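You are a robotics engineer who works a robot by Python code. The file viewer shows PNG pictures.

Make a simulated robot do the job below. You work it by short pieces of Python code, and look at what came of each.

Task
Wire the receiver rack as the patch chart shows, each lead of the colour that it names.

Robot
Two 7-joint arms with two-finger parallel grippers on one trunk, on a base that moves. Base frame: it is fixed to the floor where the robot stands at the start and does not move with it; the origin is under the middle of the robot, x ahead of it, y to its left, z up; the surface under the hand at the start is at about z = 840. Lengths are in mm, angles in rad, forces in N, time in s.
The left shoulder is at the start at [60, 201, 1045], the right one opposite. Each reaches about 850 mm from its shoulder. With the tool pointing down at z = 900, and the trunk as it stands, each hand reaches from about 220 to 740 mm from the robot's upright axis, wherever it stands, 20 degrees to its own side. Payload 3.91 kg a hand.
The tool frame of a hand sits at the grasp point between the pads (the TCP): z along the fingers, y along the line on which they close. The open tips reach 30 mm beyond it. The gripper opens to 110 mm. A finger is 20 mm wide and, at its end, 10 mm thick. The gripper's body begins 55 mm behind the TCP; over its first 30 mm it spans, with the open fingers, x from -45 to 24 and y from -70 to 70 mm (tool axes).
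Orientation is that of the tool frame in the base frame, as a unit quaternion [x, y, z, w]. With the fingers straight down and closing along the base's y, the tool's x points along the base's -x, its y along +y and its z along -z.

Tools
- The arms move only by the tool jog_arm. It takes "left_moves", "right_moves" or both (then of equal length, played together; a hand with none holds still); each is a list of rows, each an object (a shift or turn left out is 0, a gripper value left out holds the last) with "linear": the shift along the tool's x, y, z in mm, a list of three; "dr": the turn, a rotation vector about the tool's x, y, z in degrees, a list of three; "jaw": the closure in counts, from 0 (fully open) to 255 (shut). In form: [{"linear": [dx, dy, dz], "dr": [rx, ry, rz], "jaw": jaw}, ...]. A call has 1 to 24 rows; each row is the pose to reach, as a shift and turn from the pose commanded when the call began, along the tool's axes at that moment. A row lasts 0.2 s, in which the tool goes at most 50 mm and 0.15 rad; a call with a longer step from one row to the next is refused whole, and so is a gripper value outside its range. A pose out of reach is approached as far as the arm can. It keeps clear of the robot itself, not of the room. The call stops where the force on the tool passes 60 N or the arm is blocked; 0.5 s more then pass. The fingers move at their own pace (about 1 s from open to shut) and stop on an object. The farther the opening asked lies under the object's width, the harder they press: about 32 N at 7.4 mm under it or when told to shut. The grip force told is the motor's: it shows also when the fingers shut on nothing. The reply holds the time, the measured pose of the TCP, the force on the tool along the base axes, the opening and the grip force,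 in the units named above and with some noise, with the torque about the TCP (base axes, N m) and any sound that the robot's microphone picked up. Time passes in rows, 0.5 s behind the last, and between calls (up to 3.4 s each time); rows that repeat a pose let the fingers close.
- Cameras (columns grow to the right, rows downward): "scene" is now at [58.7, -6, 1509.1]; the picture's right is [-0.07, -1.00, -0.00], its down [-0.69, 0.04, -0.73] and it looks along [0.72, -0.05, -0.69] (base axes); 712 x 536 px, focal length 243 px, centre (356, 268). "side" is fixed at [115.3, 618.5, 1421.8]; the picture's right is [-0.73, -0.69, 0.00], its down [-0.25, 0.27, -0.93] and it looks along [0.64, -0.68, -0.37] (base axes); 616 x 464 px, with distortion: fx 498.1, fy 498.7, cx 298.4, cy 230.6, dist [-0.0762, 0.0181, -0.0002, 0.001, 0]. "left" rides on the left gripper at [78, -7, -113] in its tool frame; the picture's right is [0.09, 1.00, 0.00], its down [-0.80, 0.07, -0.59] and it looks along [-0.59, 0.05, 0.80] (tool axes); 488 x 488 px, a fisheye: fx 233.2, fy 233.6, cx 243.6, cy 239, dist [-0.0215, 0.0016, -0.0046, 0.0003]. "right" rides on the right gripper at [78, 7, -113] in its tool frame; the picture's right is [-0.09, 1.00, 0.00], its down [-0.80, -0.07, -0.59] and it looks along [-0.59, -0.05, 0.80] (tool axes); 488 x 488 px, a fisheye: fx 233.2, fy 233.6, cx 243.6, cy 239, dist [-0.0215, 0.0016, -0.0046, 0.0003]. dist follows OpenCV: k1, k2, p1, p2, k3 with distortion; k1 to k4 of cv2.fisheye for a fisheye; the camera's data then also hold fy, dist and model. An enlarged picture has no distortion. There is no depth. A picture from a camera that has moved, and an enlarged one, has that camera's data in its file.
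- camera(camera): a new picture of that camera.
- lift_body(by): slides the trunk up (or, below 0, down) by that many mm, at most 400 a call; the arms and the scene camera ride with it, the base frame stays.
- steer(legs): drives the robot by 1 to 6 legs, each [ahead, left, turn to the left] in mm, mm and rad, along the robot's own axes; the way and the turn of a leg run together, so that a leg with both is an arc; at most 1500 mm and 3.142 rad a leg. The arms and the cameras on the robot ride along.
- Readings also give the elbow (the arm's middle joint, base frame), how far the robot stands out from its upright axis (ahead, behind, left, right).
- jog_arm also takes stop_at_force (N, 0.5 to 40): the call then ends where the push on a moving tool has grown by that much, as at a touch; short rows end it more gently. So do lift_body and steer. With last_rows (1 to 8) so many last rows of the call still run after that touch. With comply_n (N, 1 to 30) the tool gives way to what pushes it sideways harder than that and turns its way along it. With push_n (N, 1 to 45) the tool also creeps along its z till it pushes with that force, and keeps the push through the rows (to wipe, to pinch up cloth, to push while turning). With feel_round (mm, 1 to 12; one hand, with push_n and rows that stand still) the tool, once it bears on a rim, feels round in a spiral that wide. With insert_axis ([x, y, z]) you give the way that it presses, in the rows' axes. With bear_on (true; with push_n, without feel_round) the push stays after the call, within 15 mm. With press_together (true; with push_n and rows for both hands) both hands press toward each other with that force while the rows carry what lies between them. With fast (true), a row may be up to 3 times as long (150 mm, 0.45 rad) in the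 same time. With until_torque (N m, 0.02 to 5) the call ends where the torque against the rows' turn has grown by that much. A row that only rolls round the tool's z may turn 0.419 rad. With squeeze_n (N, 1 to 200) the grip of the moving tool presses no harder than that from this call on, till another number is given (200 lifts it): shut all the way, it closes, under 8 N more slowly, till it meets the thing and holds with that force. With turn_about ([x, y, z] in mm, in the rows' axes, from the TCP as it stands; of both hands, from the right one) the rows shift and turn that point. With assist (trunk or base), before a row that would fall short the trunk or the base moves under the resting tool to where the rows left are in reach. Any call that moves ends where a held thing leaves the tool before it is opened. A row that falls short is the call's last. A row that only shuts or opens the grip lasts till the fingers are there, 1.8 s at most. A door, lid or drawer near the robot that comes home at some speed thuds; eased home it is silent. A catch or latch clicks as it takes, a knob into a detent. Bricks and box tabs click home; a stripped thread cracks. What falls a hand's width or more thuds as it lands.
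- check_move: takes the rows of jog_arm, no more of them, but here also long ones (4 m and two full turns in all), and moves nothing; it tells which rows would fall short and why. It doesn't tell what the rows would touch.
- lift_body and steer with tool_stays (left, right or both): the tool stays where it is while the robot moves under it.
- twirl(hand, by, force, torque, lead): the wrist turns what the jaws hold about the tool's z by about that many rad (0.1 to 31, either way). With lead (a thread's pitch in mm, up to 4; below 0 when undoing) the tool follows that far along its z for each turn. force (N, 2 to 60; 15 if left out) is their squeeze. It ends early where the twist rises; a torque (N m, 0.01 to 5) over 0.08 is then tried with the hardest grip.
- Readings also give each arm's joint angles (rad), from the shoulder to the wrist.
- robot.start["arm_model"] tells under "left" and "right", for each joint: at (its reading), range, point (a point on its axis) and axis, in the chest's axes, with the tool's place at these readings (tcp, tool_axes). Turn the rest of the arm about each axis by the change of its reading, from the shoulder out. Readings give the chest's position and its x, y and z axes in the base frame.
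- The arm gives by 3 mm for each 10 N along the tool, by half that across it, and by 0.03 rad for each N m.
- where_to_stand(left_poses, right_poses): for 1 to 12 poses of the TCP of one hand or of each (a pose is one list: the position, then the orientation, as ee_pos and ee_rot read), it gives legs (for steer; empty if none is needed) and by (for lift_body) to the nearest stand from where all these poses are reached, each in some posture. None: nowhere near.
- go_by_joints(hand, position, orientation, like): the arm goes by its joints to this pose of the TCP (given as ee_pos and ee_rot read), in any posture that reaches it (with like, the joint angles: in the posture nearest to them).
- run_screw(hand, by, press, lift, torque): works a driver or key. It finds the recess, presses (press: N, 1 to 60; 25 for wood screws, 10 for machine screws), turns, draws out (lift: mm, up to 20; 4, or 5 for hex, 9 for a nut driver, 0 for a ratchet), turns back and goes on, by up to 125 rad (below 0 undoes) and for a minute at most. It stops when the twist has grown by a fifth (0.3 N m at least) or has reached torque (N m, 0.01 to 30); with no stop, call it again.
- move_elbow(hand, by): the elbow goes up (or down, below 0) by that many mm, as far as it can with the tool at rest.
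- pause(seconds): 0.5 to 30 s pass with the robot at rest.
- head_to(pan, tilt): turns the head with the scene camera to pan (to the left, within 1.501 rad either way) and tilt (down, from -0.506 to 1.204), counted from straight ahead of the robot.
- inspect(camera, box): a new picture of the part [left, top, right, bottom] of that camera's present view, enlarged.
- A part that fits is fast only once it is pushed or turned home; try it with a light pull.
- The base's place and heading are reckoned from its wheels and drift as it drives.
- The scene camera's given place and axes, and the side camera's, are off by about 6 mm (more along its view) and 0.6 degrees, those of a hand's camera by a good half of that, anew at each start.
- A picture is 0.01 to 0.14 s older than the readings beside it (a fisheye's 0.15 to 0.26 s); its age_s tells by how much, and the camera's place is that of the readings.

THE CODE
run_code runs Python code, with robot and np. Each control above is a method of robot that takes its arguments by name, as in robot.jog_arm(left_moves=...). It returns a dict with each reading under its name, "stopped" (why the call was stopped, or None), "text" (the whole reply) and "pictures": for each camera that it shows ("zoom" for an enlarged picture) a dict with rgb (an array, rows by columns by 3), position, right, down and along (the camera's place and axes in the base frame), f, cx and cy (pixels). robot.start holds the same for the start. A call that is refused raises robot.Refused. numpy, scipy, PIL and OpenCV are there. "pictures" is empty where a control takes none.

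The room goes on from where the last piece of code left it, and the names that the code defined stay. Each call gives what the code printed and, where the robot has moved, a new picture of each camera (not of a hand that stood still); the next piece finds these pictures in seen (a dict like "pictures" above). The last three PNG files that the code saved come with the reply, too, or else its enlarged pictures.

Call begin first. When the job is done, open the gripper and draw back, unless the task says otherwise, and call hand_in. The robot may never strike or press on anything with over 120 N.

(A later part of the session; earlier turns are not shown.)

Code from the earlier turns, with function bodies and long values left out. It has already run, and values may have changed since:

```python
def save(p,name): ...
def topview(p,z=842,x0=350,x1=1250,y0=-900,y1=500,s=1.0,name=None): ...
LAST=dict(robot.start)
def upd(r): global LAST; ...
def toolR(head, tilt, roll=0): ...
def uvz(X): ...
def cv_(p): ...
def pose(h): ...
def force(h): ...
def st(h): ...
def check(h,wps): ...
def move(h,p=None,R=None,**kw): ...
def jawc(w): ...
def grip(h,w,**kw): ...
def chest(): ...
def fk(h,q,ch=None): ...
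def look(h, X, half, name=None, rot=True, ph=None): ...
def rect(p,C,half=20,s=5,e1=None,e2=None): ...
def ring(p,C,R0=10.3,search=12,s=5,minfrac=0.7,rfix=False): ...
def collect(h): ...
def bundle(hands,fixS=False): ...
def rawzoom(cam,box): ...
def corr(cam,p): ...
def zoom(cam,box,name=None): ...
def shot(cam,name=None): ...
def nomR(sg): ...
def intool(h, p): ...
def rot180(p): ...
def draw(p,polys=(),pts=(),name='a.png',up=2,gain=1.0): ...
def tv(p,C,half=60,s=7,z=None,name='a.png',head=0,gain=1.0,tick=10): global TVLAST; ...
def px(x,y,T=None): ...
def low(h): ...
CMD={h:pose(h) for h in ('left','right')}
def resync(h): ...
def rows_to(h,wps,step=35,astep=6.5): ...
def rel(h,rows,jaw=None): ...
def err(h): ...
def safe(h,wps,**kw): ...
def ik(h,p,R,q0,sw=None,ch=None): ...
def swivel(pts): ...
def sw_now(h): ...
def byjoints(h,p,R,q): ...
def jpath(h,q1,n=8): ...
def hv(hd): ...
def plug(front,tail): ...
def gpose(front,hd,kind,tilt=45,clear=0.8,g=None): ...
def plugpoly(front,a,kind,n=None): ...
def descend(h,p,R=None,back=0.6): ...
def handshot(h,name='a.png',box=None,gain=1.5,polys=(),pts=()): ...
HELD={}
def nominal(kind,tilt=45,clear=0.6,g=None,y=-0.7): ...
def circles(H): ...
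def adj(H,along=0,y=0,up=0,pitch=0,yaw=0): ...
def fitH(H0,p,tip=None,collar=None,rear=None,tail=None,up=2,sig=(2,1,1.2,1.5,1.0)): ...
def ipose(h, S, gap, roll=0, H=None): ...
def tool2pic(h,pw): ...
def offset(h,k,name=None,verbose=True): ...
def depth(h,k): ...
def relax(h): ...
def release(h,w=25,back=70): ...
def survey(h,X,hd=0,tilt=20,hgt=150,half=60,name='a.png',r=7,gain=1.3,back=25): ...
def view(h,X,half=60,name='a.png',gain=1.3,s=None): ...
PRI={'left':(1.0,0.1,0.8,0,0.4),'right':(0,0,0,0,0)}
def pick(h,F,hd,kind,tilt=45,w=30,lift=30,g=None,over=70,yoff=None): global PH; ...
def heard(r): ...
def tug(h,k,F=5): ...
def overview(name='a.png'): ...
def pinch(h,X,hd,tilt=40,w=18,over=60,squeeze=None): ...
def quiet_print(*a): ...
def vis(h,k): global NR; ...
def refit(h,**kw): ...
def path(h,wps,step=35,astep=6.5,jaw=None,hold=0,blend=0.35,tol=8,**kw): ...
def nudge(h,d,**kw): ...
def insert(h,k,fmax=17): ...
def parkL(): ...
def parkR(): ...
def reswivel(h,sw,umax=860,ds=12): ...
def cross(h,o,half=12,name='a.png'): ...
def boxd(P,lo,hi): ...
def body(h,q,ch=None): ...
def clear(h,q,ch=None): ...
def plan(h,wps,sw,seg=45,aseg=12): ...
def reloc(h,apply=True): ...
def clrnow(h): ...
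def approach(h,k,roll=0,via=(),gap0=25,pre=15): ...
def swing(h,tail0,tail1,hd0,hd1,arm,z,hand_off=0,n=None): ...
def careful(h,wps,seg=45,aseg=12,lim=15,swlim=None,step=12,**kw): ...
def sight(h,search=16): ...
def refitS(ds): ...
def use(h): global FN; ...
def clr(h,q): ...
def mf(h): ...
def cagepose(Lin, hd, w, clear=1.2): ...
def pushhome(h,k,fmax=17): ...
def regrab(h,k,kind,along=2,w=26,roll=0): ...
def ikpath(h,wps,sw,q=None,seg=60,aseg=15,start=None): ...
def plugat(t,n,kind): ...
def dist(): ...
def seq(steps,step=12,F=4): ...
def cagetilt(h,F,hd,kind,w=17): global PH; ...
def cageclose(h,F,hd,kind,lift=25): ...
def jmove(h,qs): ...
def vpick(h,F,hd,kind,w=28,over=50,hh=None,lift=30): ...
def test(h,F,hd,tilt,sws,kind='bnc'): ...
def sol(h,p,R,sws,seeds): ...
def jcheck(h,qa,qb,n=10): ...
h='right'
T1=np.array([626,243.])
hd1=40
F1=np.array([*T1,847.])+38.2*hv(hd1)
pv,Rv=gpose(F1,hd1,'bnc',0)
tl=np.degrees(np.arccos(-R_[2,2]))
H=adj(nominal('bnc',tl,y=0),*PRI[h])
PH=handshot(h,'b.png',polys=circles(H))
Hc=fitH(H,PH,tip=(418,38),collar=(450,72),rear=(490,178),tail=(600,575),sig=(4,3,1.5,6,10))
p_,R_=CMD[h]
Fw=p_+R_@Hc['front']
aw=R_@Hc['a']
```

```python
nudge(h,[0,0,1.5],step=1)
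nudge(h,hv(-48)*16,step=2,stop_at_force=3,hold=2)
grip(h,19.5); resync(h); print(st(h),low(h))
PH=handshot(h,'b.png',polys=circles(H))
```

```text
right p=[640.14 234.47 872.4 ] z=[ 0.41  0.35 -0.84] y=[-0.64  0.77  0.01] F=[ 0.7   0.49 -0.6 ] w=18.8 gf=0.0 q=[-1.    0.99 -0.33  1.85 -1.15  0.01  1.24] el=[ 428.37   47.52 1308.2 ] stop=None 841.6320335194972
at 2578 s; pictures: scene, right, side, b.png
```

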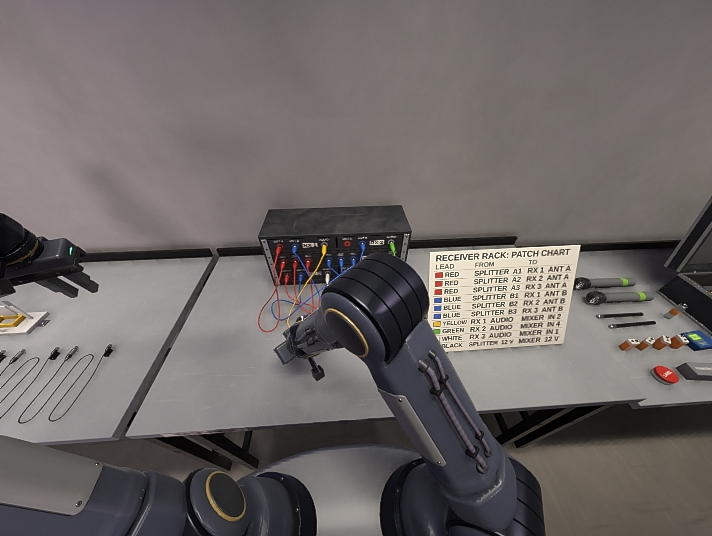

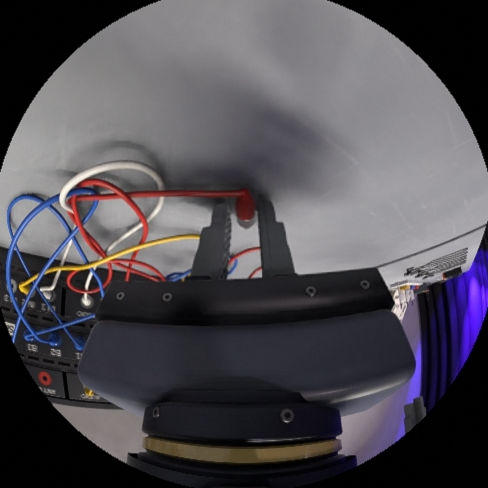

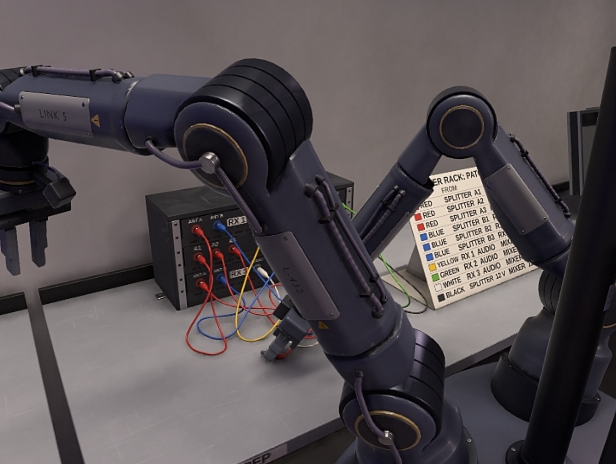

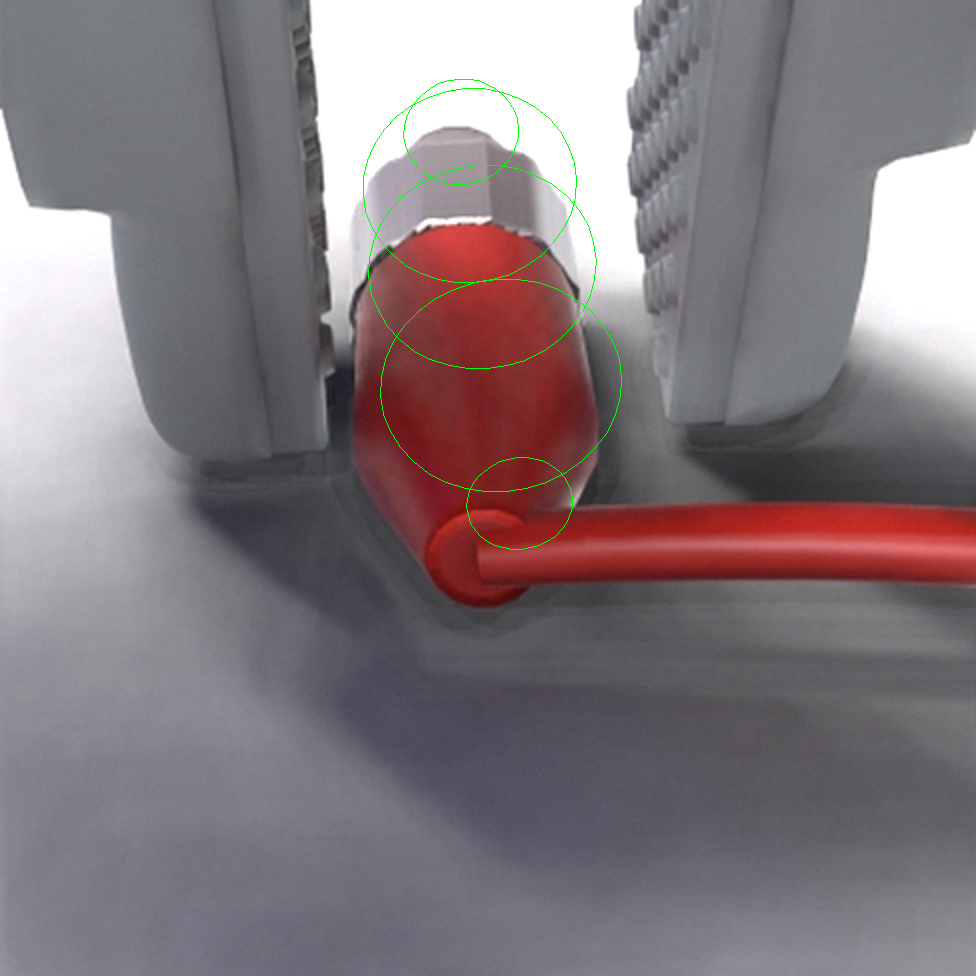

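```python
Hc=fitH(H,PH,tip=(457,127),collar=(463,140),rear=(468,218),tail=(483,557),sig=(5,3,1.5,2,10))
p_,R_=CMD[h]; Fw=p_+R_@Hc['front']; aw=R_@Hc['a']; print(Fw,aw,np.degrees(np.arctan2(aw[1],aw[0])),np.degrees(np.arcsin(aw[2])))
hd2=np.degrees(np.arctan2(R_[1,2],R_[0,2])); print(hd2)
ws=[gpose(Fw,hd2,'bnc',t,clear=3) for t in (33,39,45)]
print([w_[0].round(1) for w_ in ws], CMD[h][0])
r=safe(h,ws,step=2,astep=1.5,stop_at_force=3,hold=2); print(st(h),sw_now(h),low(h))
H=adj(nominal('bnc',45,y=0),*PRI[h]); HELD[h]=H
PH=handshot(h,'b.png',polys=circles(H))
```

```text
adj along,y,up,pitch,yaw [-2.31  1.53 -2.1  -1.26 -1.98] res [ 0.41  0.73 -0.35 -0.47 -0.18 -0.89  0.14  0.44]
[662.62 254.27 848.71] [ 0.79  0.62 -0.01] 38.09228647945092 -0.7529232823436172
40.72797352882683
[array([639.4, 234.2, 873.9]), array([637.7, 232.8, 872.9]), array([636. , 231.3, 871.6])] [640.14 234.47 872.4 ]
right p=[637.31 232.22 871.6 ] z=[ 0.53  0.46 -0.71] y=[-0.65  0.76  0.  ] F=[-0.73  0.44 -0.2 ] w=19.0 gf=0.2 q=[-1.39  1.25 -0.83  1.98 -0.67 -0.51  1.11] el=[ 331.91  147.2  1259.1 ] stop=None 32.67179186276672 843.1858426064622
at 2580 s; pictures: scene, right, side, b.png
```

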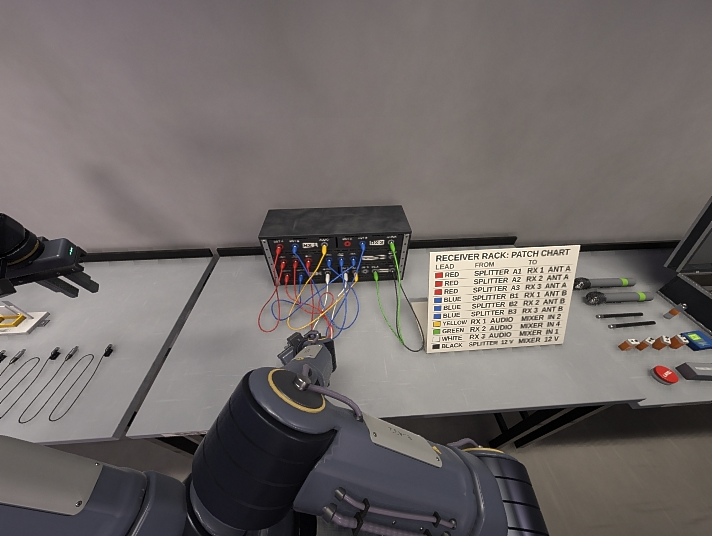

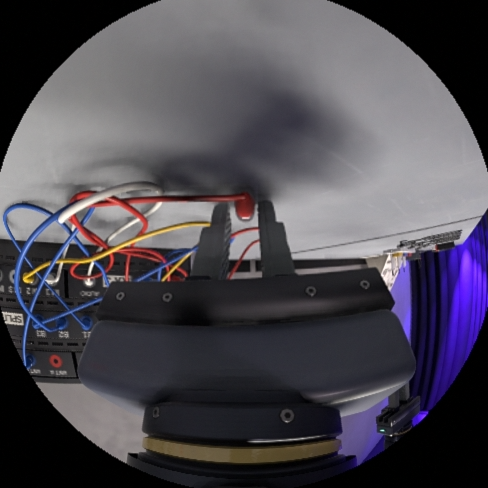

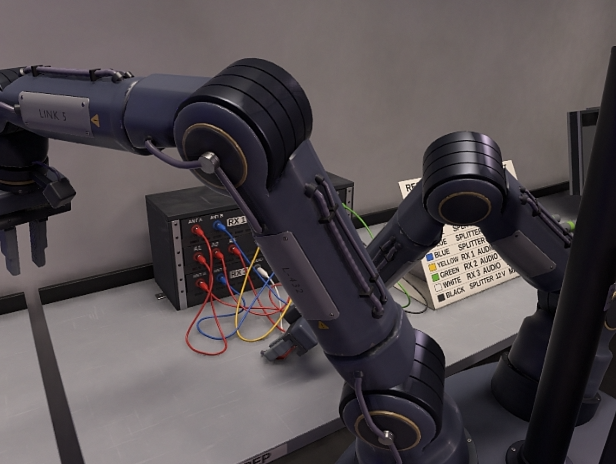

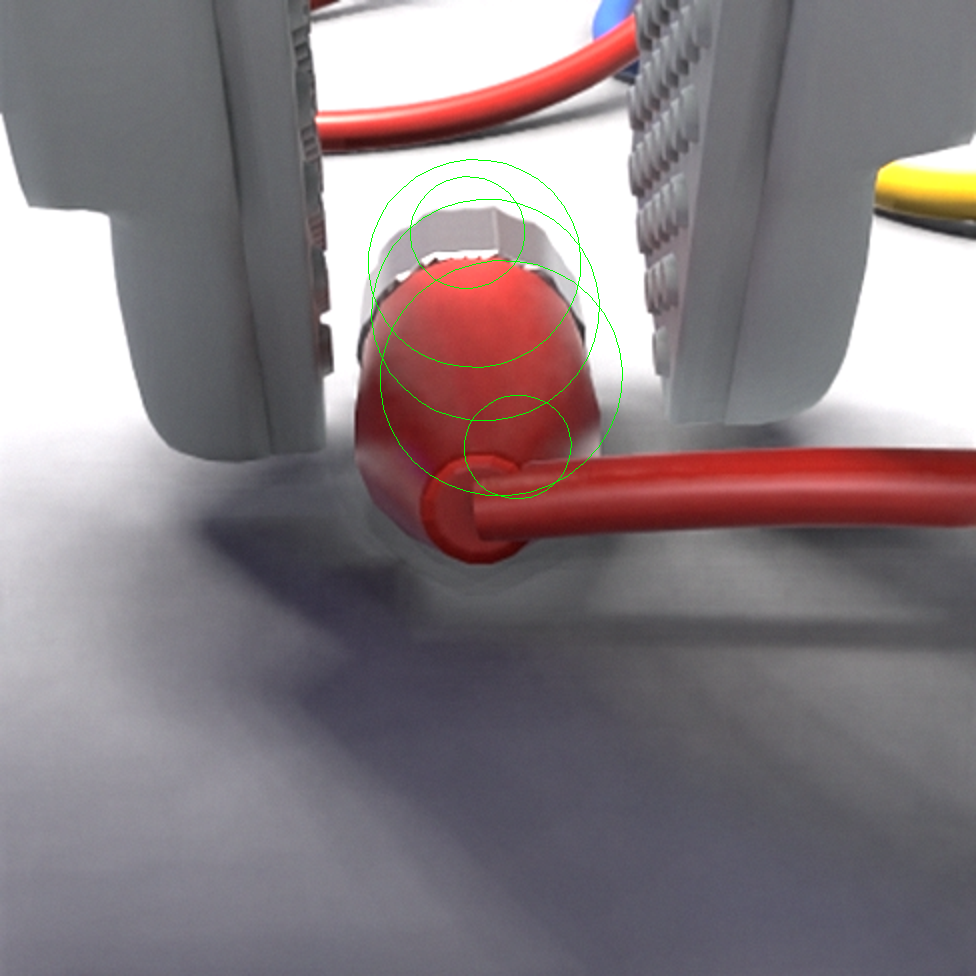

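```python
cageclose(h,Fw-2.5*hv(hd2),hd2,'bnc',lift=30); print(st(h),sw_now(h))
PH=handshot(h,'b.png',polys=circles(HELD[h]))
```

```text
STOPPED stopped in row 7 (right hand): the force on the tool changed by as much as 
touch 839.5
width 12.5
right p=[635.56 229.31 898.5 ] z=[ 0.54  0.46 -0.71] y=[-0.65  0.76 -0.  ] F=[-0.02 -0.73  0.6 ] w=12.5 gf=32.3 q=[-1.4   1.15 -0.82  2.   -0.72 -0.45  1.1 ] el=[ 326.94  123.8  1288.  ] stop=None 29.158897282117124
at 2585 s; pictures: scene, right, side, b.png
```

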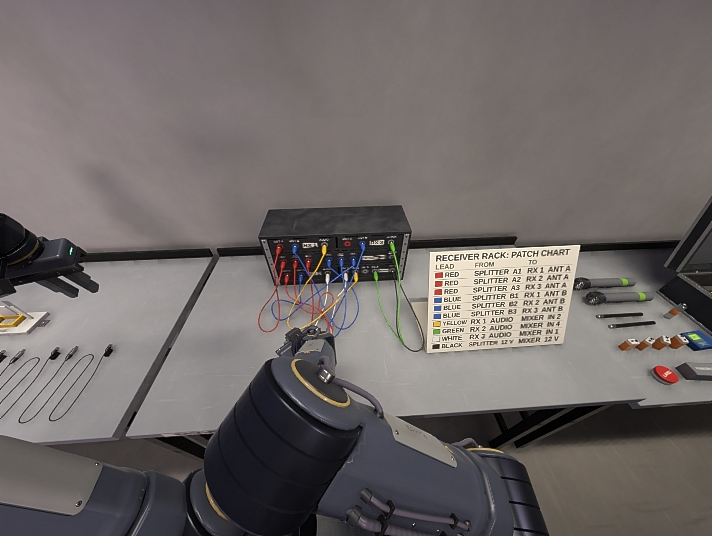

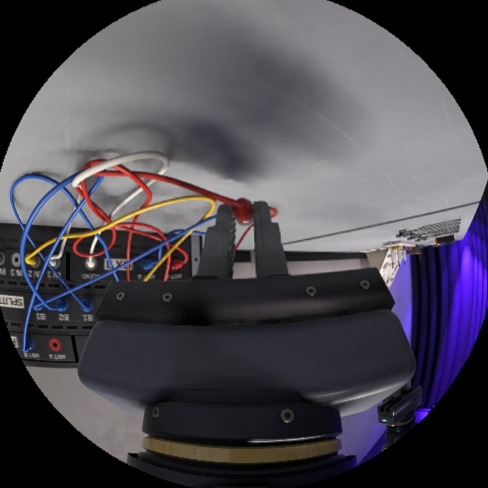

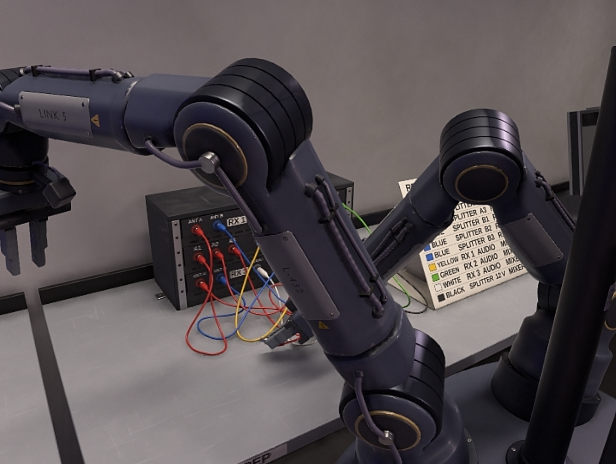

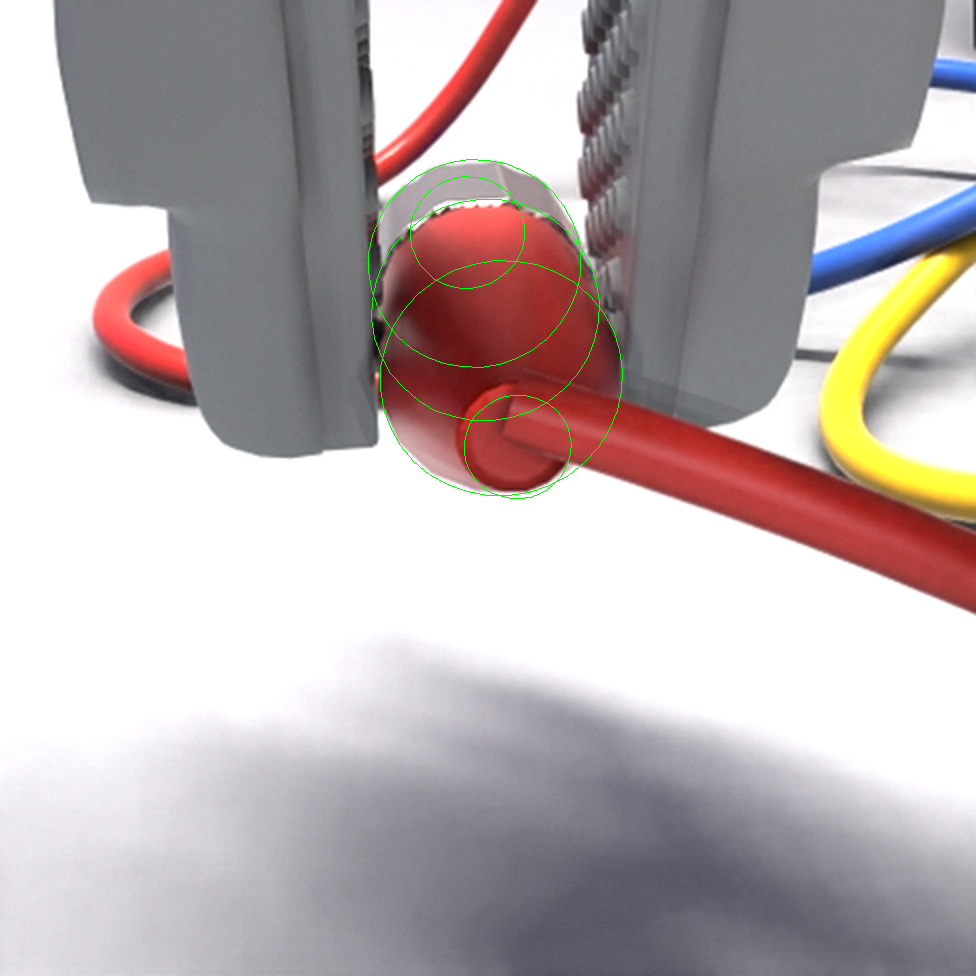

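```python
q0=np.array(LAST['right_joint angles'])
qt,e=ik(h,np.array([640,215,950.]),toolR(32,22),[-0.6,1.0,0.25,1.6,-0.9,0.8,0.9],-25); print(qt,e)
jcheck(h,q0,qt,10)
qm,e=ik(h,np.array([638,222,925.]),toolR(37,32),[-1.0,1.0,-0.3,1.8,-0.9,0.1,1.0],2); print(qm,e)
jcheck(h,q0,qm,4); jcheck(h,qm,qt,4)
```

```text
[-0.59  0.81  0.26  1.72 -0.88  0.68  0.87] 0.00012823231893951322
0.0 [634. 230. 899.] [ 0.54  0.46 -0.71] [270. 239.] el [ 326.  126. 1285.] zmin 893
0.1 [631. 228. 882.] [ 0.51  0.42 -0.76] [270. 239.] el [ 349.  113. 1291.] zmin 887
0.2 [627. 227. 870.] [ 0.47  0.38 -0.8 ] [271. 240.] el [ 371.   99. 1297.] zmin 885
0.3 [624. 228. 864.] [ 0.44  0.34 -0.83] [274. 241.] el [ 391.   82. 1302.] zmin 886
0.4 [621. 229. 864.] [ 0.41  0.32 -0.86] [278. 241.] el [ 410.   64. 1306.] zmin 892
0.5 [620. 230. 868.] [ 0.38  0.29 -0.88] [281. 240.] el [ 427.   45. 1309.] zmin 902
0.6 [621. 231. 877.] [ 0.36  0.27 -0.89] [284. 238.] el [ 441.   25. 1312.] zmin 916
0.7 [623. 230. 890.] [ 0.34  0.25 -0.91] [286. 235.] el [ 454.    4. 1314.] zmin 931
0.8 [627. 227. 907.] [ 0.33  0.23 -0.92] [286. 230.] el [ 464.  -18. 1316.] zmin 949
0.9 [633. 223. 927.] [ 0.32  0.22 -0.92] [283. 224.] el [ 472.  -41. 1317.] zmin 970
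1.0 [640. 215. 950.] [ 0.32  0.2  -0.93] [279. 217.] el [ 478.  -63. 1318.] zmin 994
[-1.06  0.86 -0.38  1.86 -0.23  0.16  0.35] 0.0035492820707632984
0.0 [634. 230. 899.] [ 0.54  0.46 -0.71] [270. 239.] el [ 326.  126. 1285.] zmin 893
0.2 [644. 227. 901.] [ 0.56  0.41 -0.72] [269. 231.] el [ 349.  104. 1300.] zmin 899
0.5 [649. 223. 905.] [ 0.55  0.36 -0.76] [269. 227.] el [ 370.   78. 1314.] zmin 910
0.8 [646. 221. 913.] [ 0.5   0.33 -0.8 ] [271. 225.] el [ 387.   51. 1326.] zmin 928
1.0 [638. 222. 925.] [ 0.42  0.32 -0.85] [274. 225.] el [ 400.   21. 1336.] zmin 952
0.0 [638. 222. 925.] [ 0.42  0.32 -0.85] [274. 225.] el [ 400.   21. 1336.] zmin 952
0.2 [625. 224. 917.] [ 0.34  0.29 -0.9 ] [280. 231.] el [ 423.    3. 1332.] zmin 956
0.5 [620. 224. 919.] [ 0.29  0.26 -0.92] [283. 232.] el [ 444.  -17. 1328.] zmin 961
0.8 [625. 221. 931.] [ 0.28  0.23 -0.93] [283. 227.] el [ 462.  -39. 1323.] zmin 974
1.0 [640. 215. 950.] [ 0.32  0.2  -0.93] [279. 217.] el [ 478.  -63. 1318.] zmin 994
at 2585 s; pictures: none, as the robot has not moved
```

```python
ok=jmove(h,[qm,qt]); resync(h); print(ok,st(h),sw_now(h))
PH=handshot(h,'b.png',polys=circles(HELD[h]))
```

```text
[638. 222. 925.] [274. 225.] zmin 899.0
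  dq 0.02
[642. 215. 952.] [278. 215.] zmin 919.0
  dq 0.01
True right p=[642.59 214.37 951.7 ] z=[ 0.32  0.2  -0.93] y=[-0.53  0.85  0.  ] F=[ 0.63 -0.05 -1.4 ] w=12.5 gf=32.6 q=[-0.59  0.8   0.27  1.72 -0.89  0.69  0.87] el=[ 478.77  -69.14 1320.7 ] stop=None -25.469258749116207
at 2589 s; pictures: scene, right, side, b.png
```

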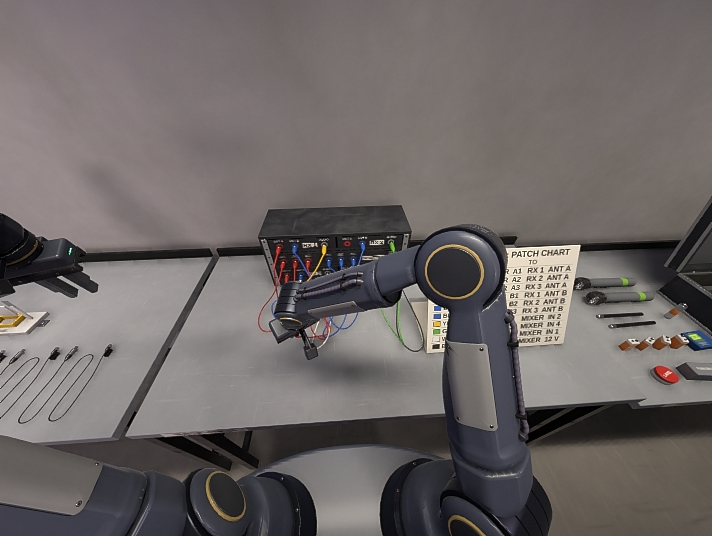

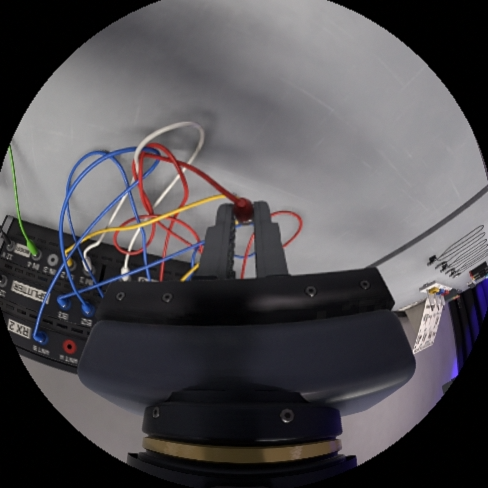

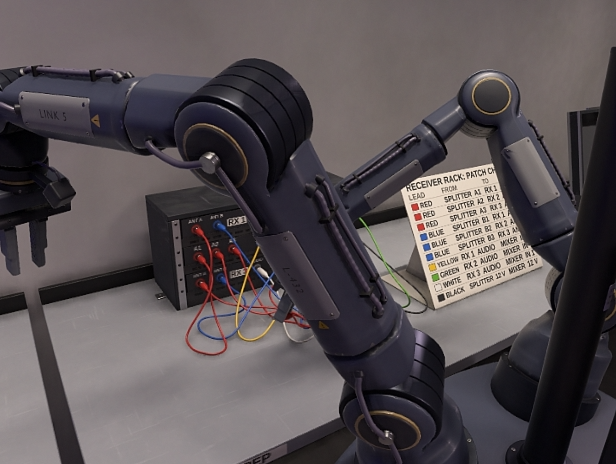

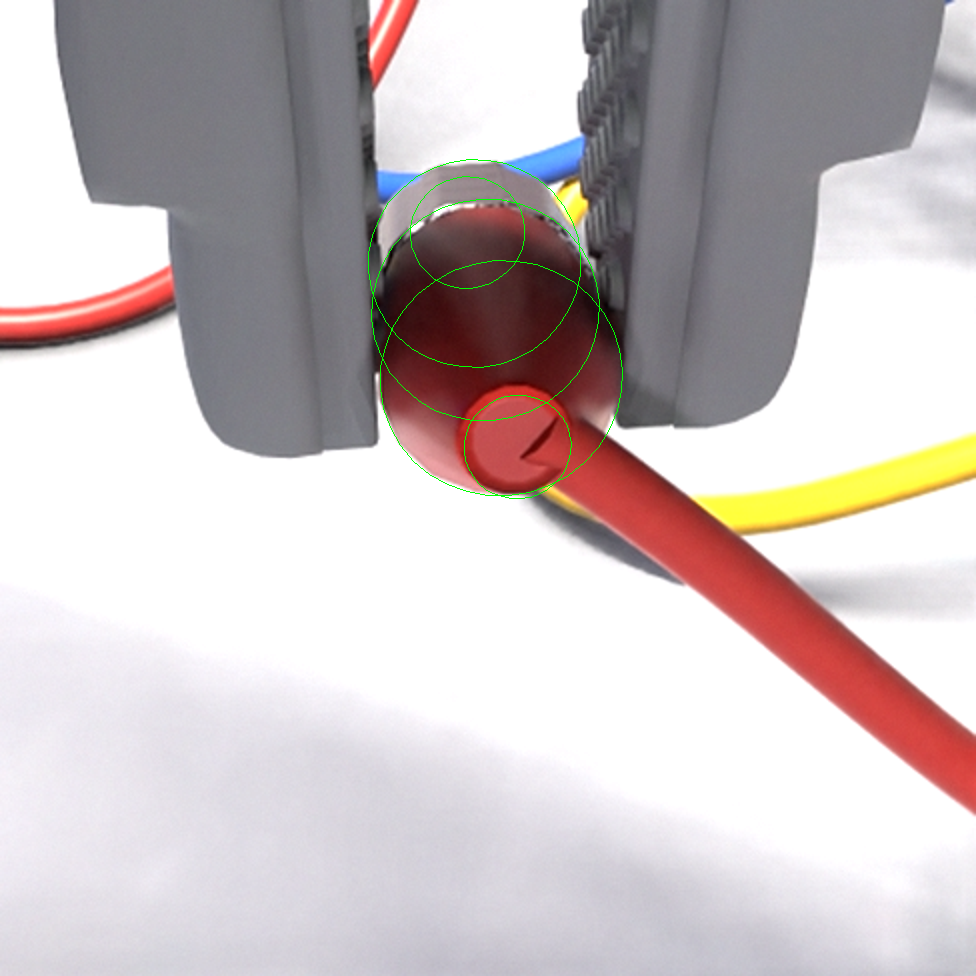

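```python
wps=[(np.array([645,185,1010.]),toolR(20,25)),(np.array([680,130,1060.]),toolR(8,35))]
ok=careful(h,wps,stop_at_force=3,step=8); print(ok,st(h),sw_now(h),mf(h))
p=zoom('side',[150,170,420,373]); save(p,'a.png')
```

```text
right p=[ 679.22  129.31 1060.8 ] z=[ 0.57  0.08 -0.82] y=[-0.14  0.99 -0.  ] F=[ 0.17 -1.5  -0.4 ] w=12.5 gf=32.2 q=[-0.68  0.5   0.1   1.8  -0.97  0.79  1.21] el=[ 404.72 -119.71 1365.8 ] stop=None -19 chart 214(5) rack 227(5)
True right p=[ 679.22  129.31 1060.8 ] z=[ 0.57  0.08 -0.82] y=[-0.14  0.99 -0.  ] F=[ 0.17 -1.5  -0.4 ] w=12.5 gf=32.2 q=[-0.68  0.5   0.1   1.8  -0.97  0.79  1.21] el=[ 404.72 -119.71 1365.8 ] stop=None -18.835845246881775 [-0.29  0.05 -0.85]
at 2597 s; pictures: scene, right, side, a.png
```

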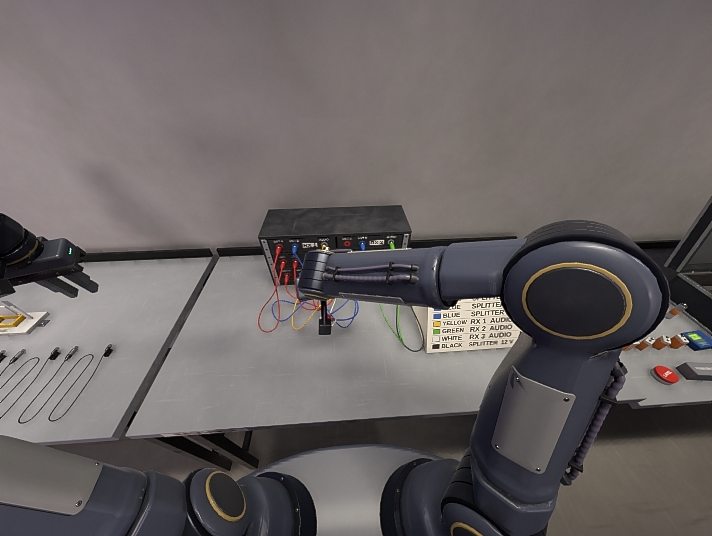

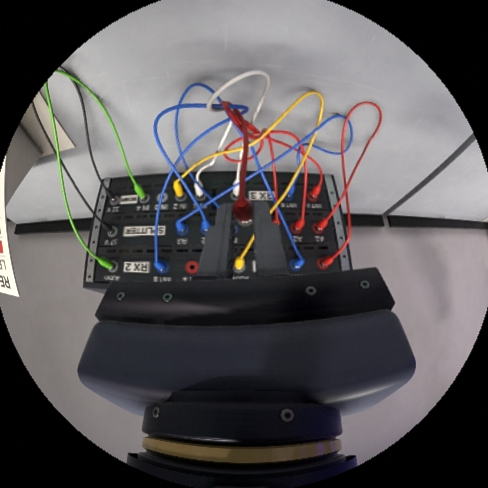

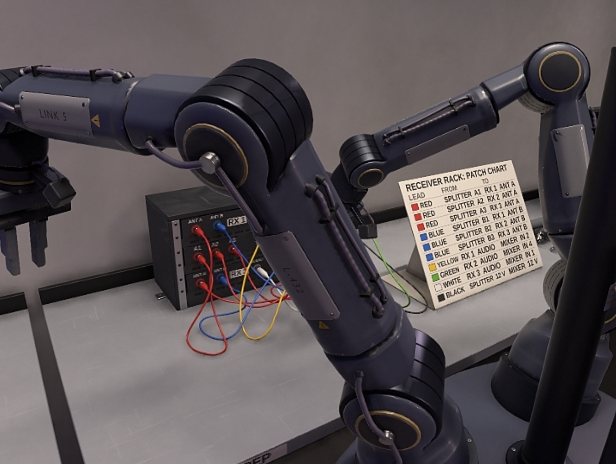

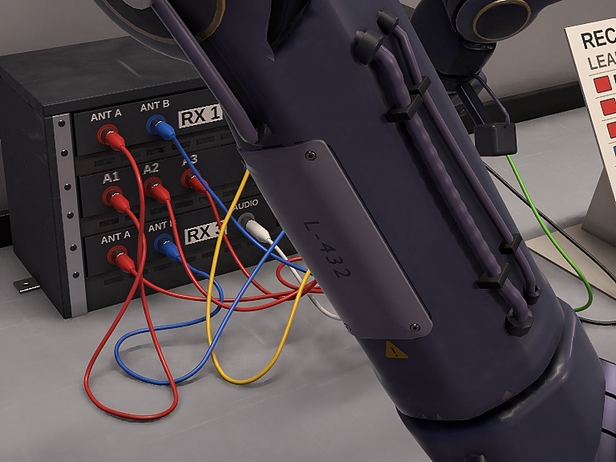

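```python
wps=[(np.array([745,72,1066.]),toolR(0,45))]
ok=careful(h,wps,stop_at_force=3,step=8); print(ok,sw_now(h),mf(h))
if ok and sw_now(h)>-14: reswivel(h,-24); resync(h)
if ok: ok=careful(h,[(np.array([792,63,1058.]),toolR(0,45))],stop_at_force=3,step=8); print(ok,sw_now(h),mf(h))
PH=handshot(h,'b.png',polys=circles(HELD[h]))
p=intool(h,rot180(zoom(h,[150,20,390,260]))); draw(p,name='a.png',gain=1.2)
```

```text
right p=[ 747.2    72.61 1066.9 ] z=[ 0.71  0.   -0.71] y=[-0.  1.  0.] F=[-0.36  1.04 -0.3 ] w=12.5 gf=32.0 q=[-0.63  0.51 -0.03  1.79 -1.24  0.68  1.42] el=[ 408.94 -126.28 1362.7 ] stop=None -17 chart 148(5) rack 184(5)
True -16.941300083715653 [-0.11  0.4  -0.56]
right p=[ 793.33   63.73 1058.1 ] z=[ 0.71  0.   -0.71] y=[-0.  1.  0.] F=[ 0.46  0.63 -0.5 ] w=12.5 gf=32.2 q=[-0.55  0.59 -0.04  1.67 -1.2   0.64  1.32] el=[ 435.84 -117.18 1348.7 ] stop=None -17 chart 132(6) rack 138(5)
True -17.221482251851274 [ 0.03  0.24 -0.33]
at 2606 s; pictures: scene, right, side, b.png, a.png
```

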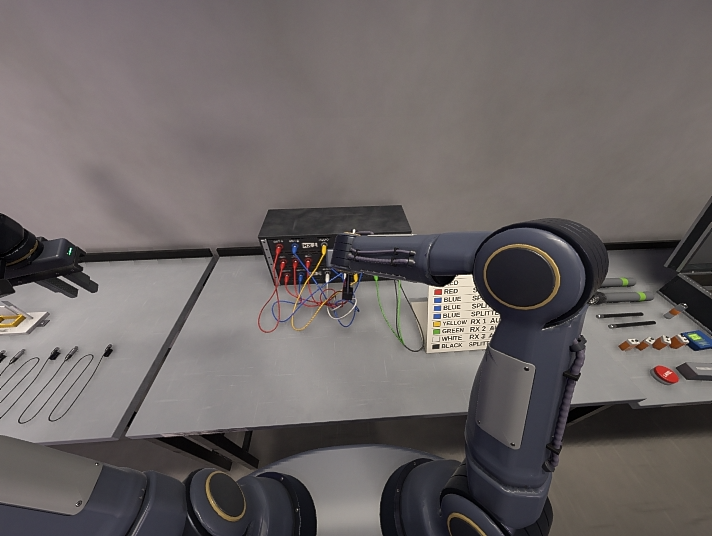

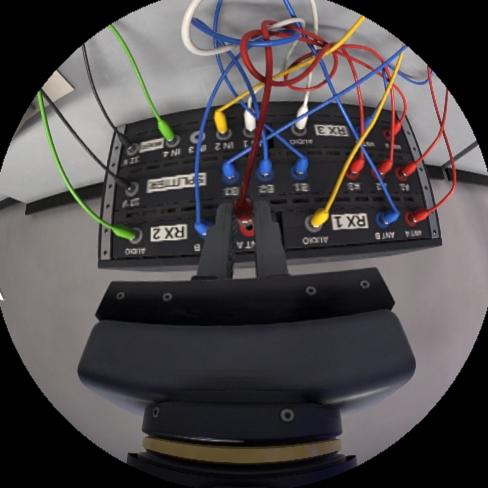

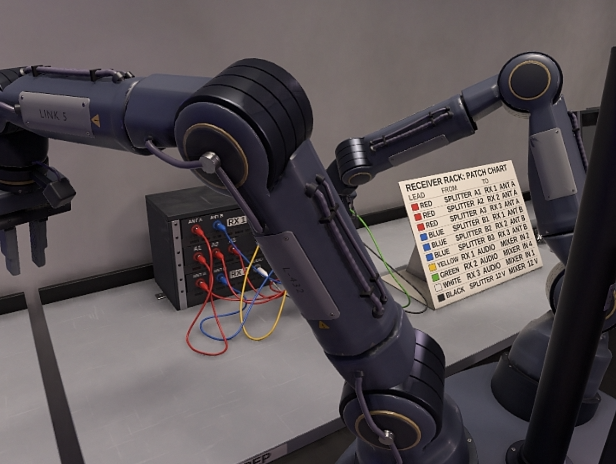

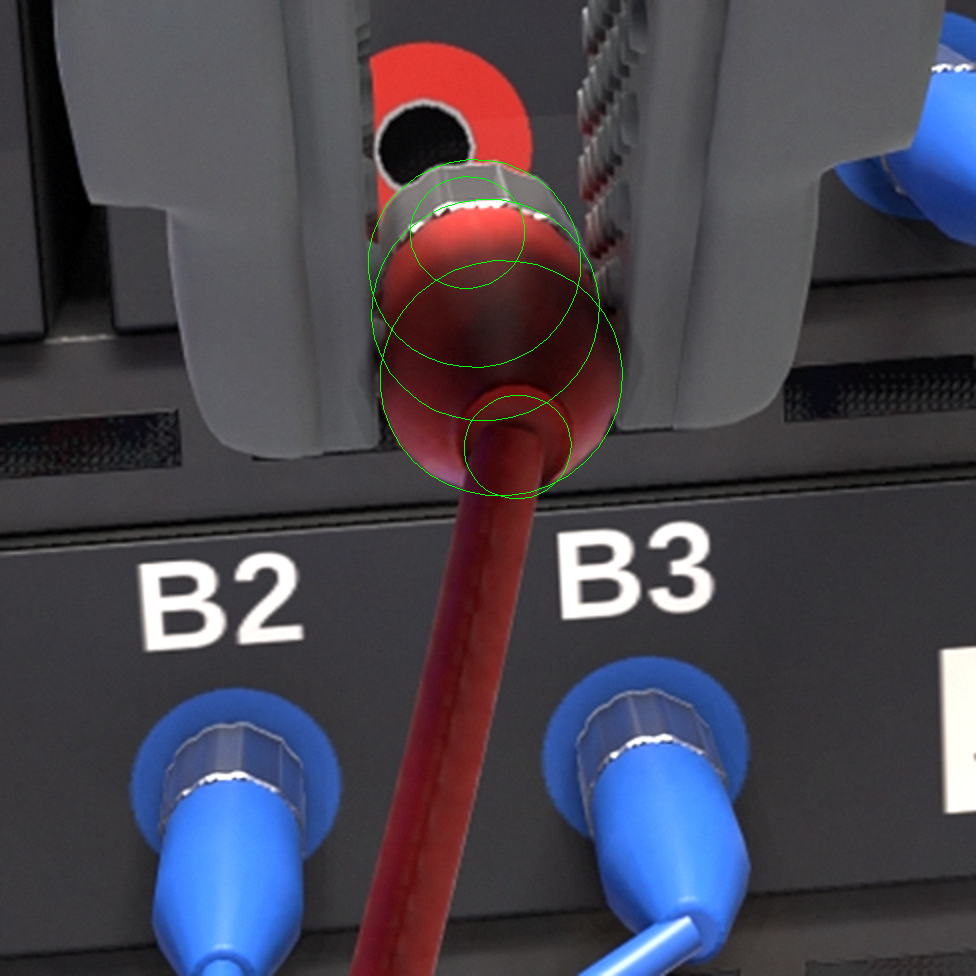

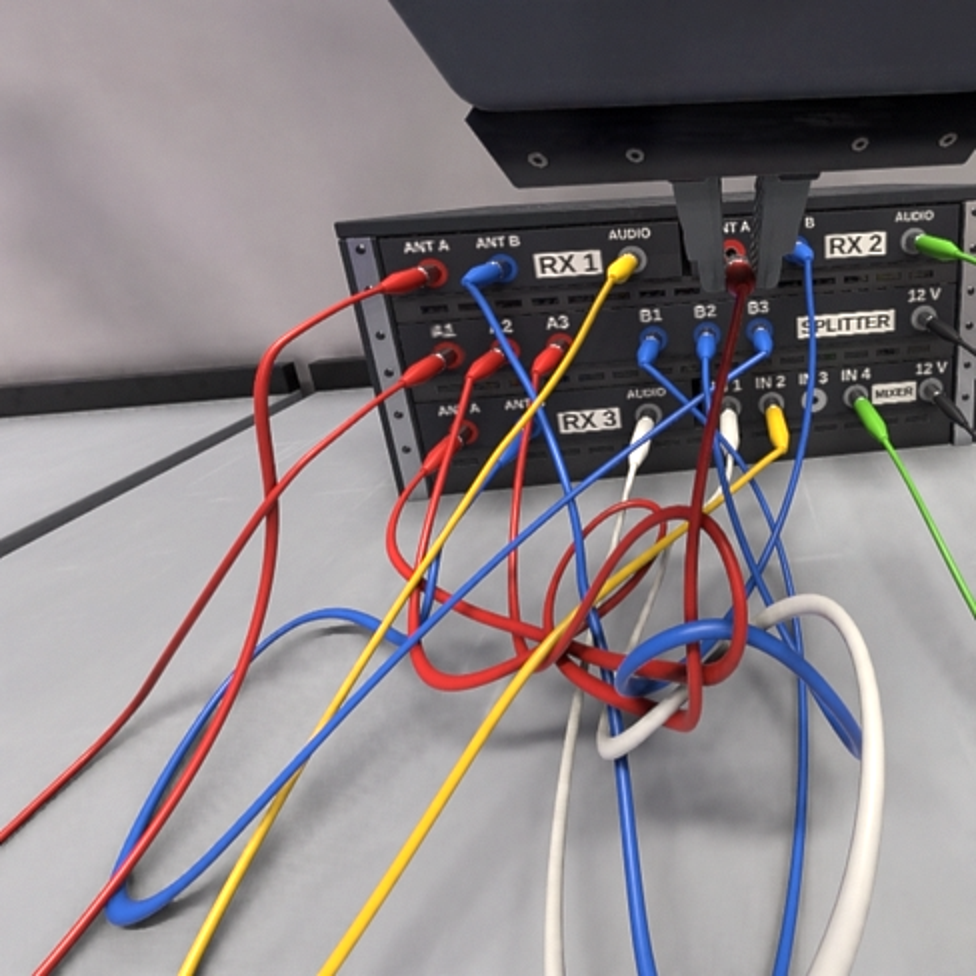

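```python
refit(h,collar=(478,163),rear=(485,204),tail=(515,441))
ok=approach(h,'2A',pre=8)
print(ok,clrnow(h),mf(h))
```

```text
adj along,y,up,pitch,yaw [ 0.14  0.02 -0.06 -0.97 -0.36] res [-0.41  0.59  0.48 -0.85 -0.08  0.25]
2A gap 26.5 lat [0.17 1.46] frac 0.46 nb 5 [0.07 1.36] axis err deg [-0.09  0.17]
2A gap 9.4 lat [0.34 0.02] frac 0.32 nb 5 [0.16 0.15] axis err deg [-0.07  0.08]
2A gap 2.9 lat [-0.62 -1.04] frac 0.29 nb 5 [-0.72 -1.12] axis err deg [-0.1   0.05]
2A gap 3.5 lat [-0.61 -0.3 ] frac 0.29 nb 5 [-0.61 -0.51] axis err deg [-0.06  0.2 ]
2A gap 1.6 lat [0.21 0.17] frac 0.29 nb 5 [-0.11  0.61] axis err deg [0.01 0.1 ]
right p=[ 864.95   62.57 1048.5 ] z=[ 0.72  0.01 -0.69] y=[-0.01  1.    0.  ] F=[-0.15  0.17 -1.1 ] w=12.5 gf=31.9 q=[-0.46  0.74 -0.01  1.43 -1.15  0.6   1.17] el=[ 480.93 -106.22 1317.3 ] stop=None -18
True chart 134(6) rack 69(5) [-0.81  0.17 -0.41]
at 2612 s; pictures: scene, right, side, a.png
```

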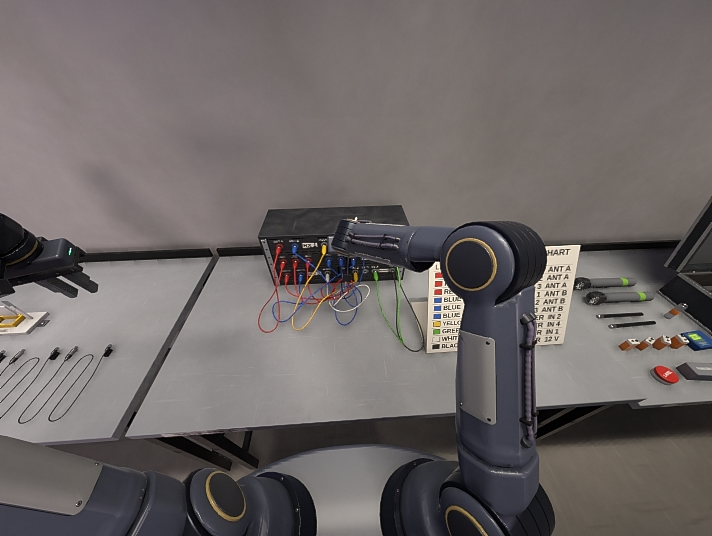

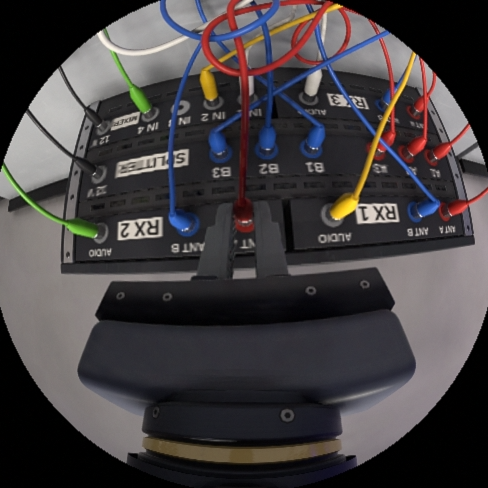

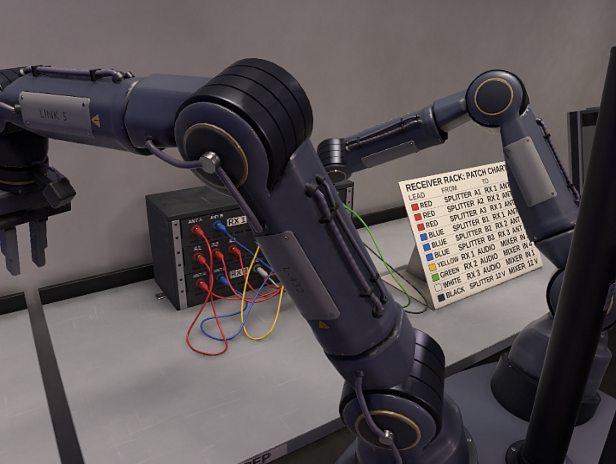

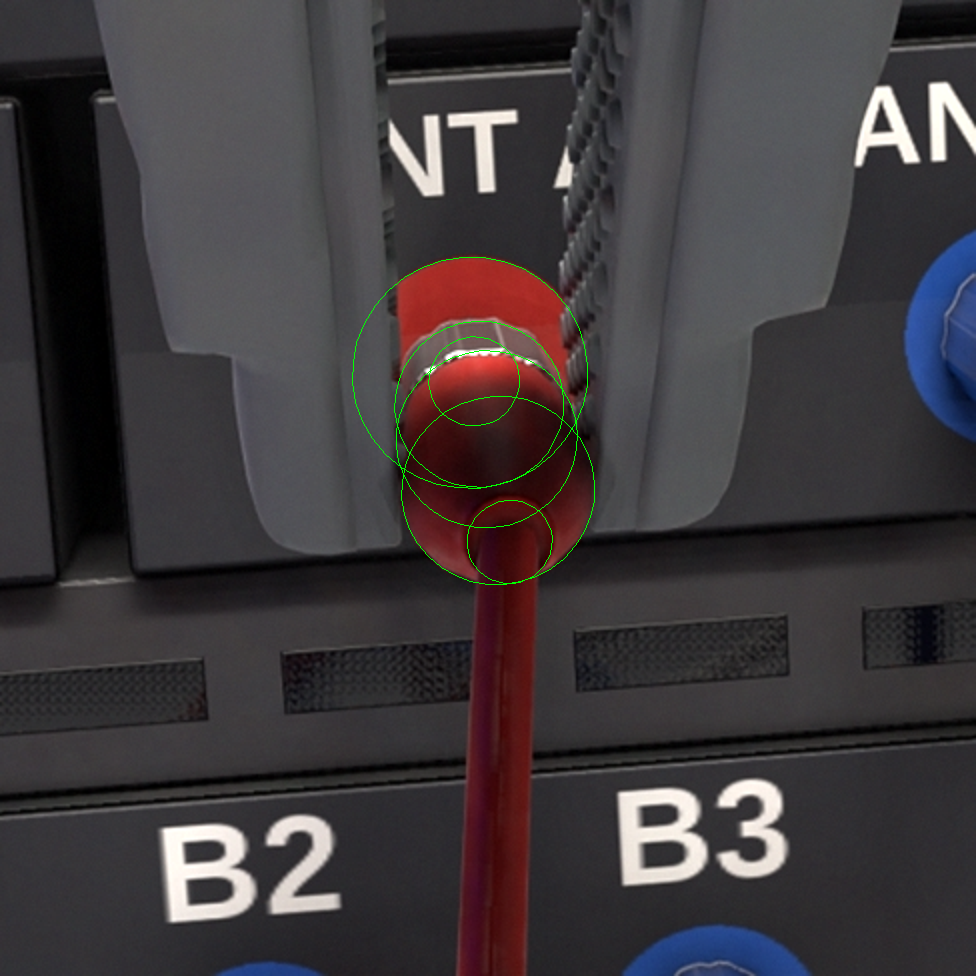

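```python
ok=insert(h,'2A')
if ok: tug(h,'2A')
g,l=offset(h,'2A','a.png')
```

```text
STOPPED stopped in row 13 (right hand): the force on the tool changed by as much as
entry 4.64 [ 0.06  0.12 -2.33]
2A gap -0.5 lat [-0.49 -0.2 ] frac 0.28 nb 5 [-0.89  0.08] axis err deg [-0.07  0.15]
STOPPED stopped in row 10 (right hand): the force on the tool changed by as much as
entry 4.67 [-1.02  0.27 -1.17]
2A gap -0.7 lat [-0.04  0.71] frac 0.28 nb 5 [-0.24  0.76] axis err deg [-0.19  0.24]
STOPPED stopped in row 9 (right hand): the force on the tool changed by as much as 
entry 4.53 [ 0.08 -0.62 -0.79]
2A gap -0.2 lat [-0.46 -0.17] frac 0.28 nb 5 [-0.58 -0.07] axis err deg [-0.3   0.26]
STOPPED stopped in row 10 (right hand): the force on the tool changed by as much as
entry 4.83 [-0.11 -0.46 -0.36]
2A gap 1.4 lat [-0.28 -0.07] frac 0.26 nb 3 [ 0.14 -0.3 ] axis err deg [0.11 0.33]
NOT IN
2A gap 0.9 lat [-0.51 -0.7 ] frac 0.29 nb 5 [-0.54 -0.89] axis err deg [0.07 0.28]
at 2630 s; pictures: scene, side, a.png
```

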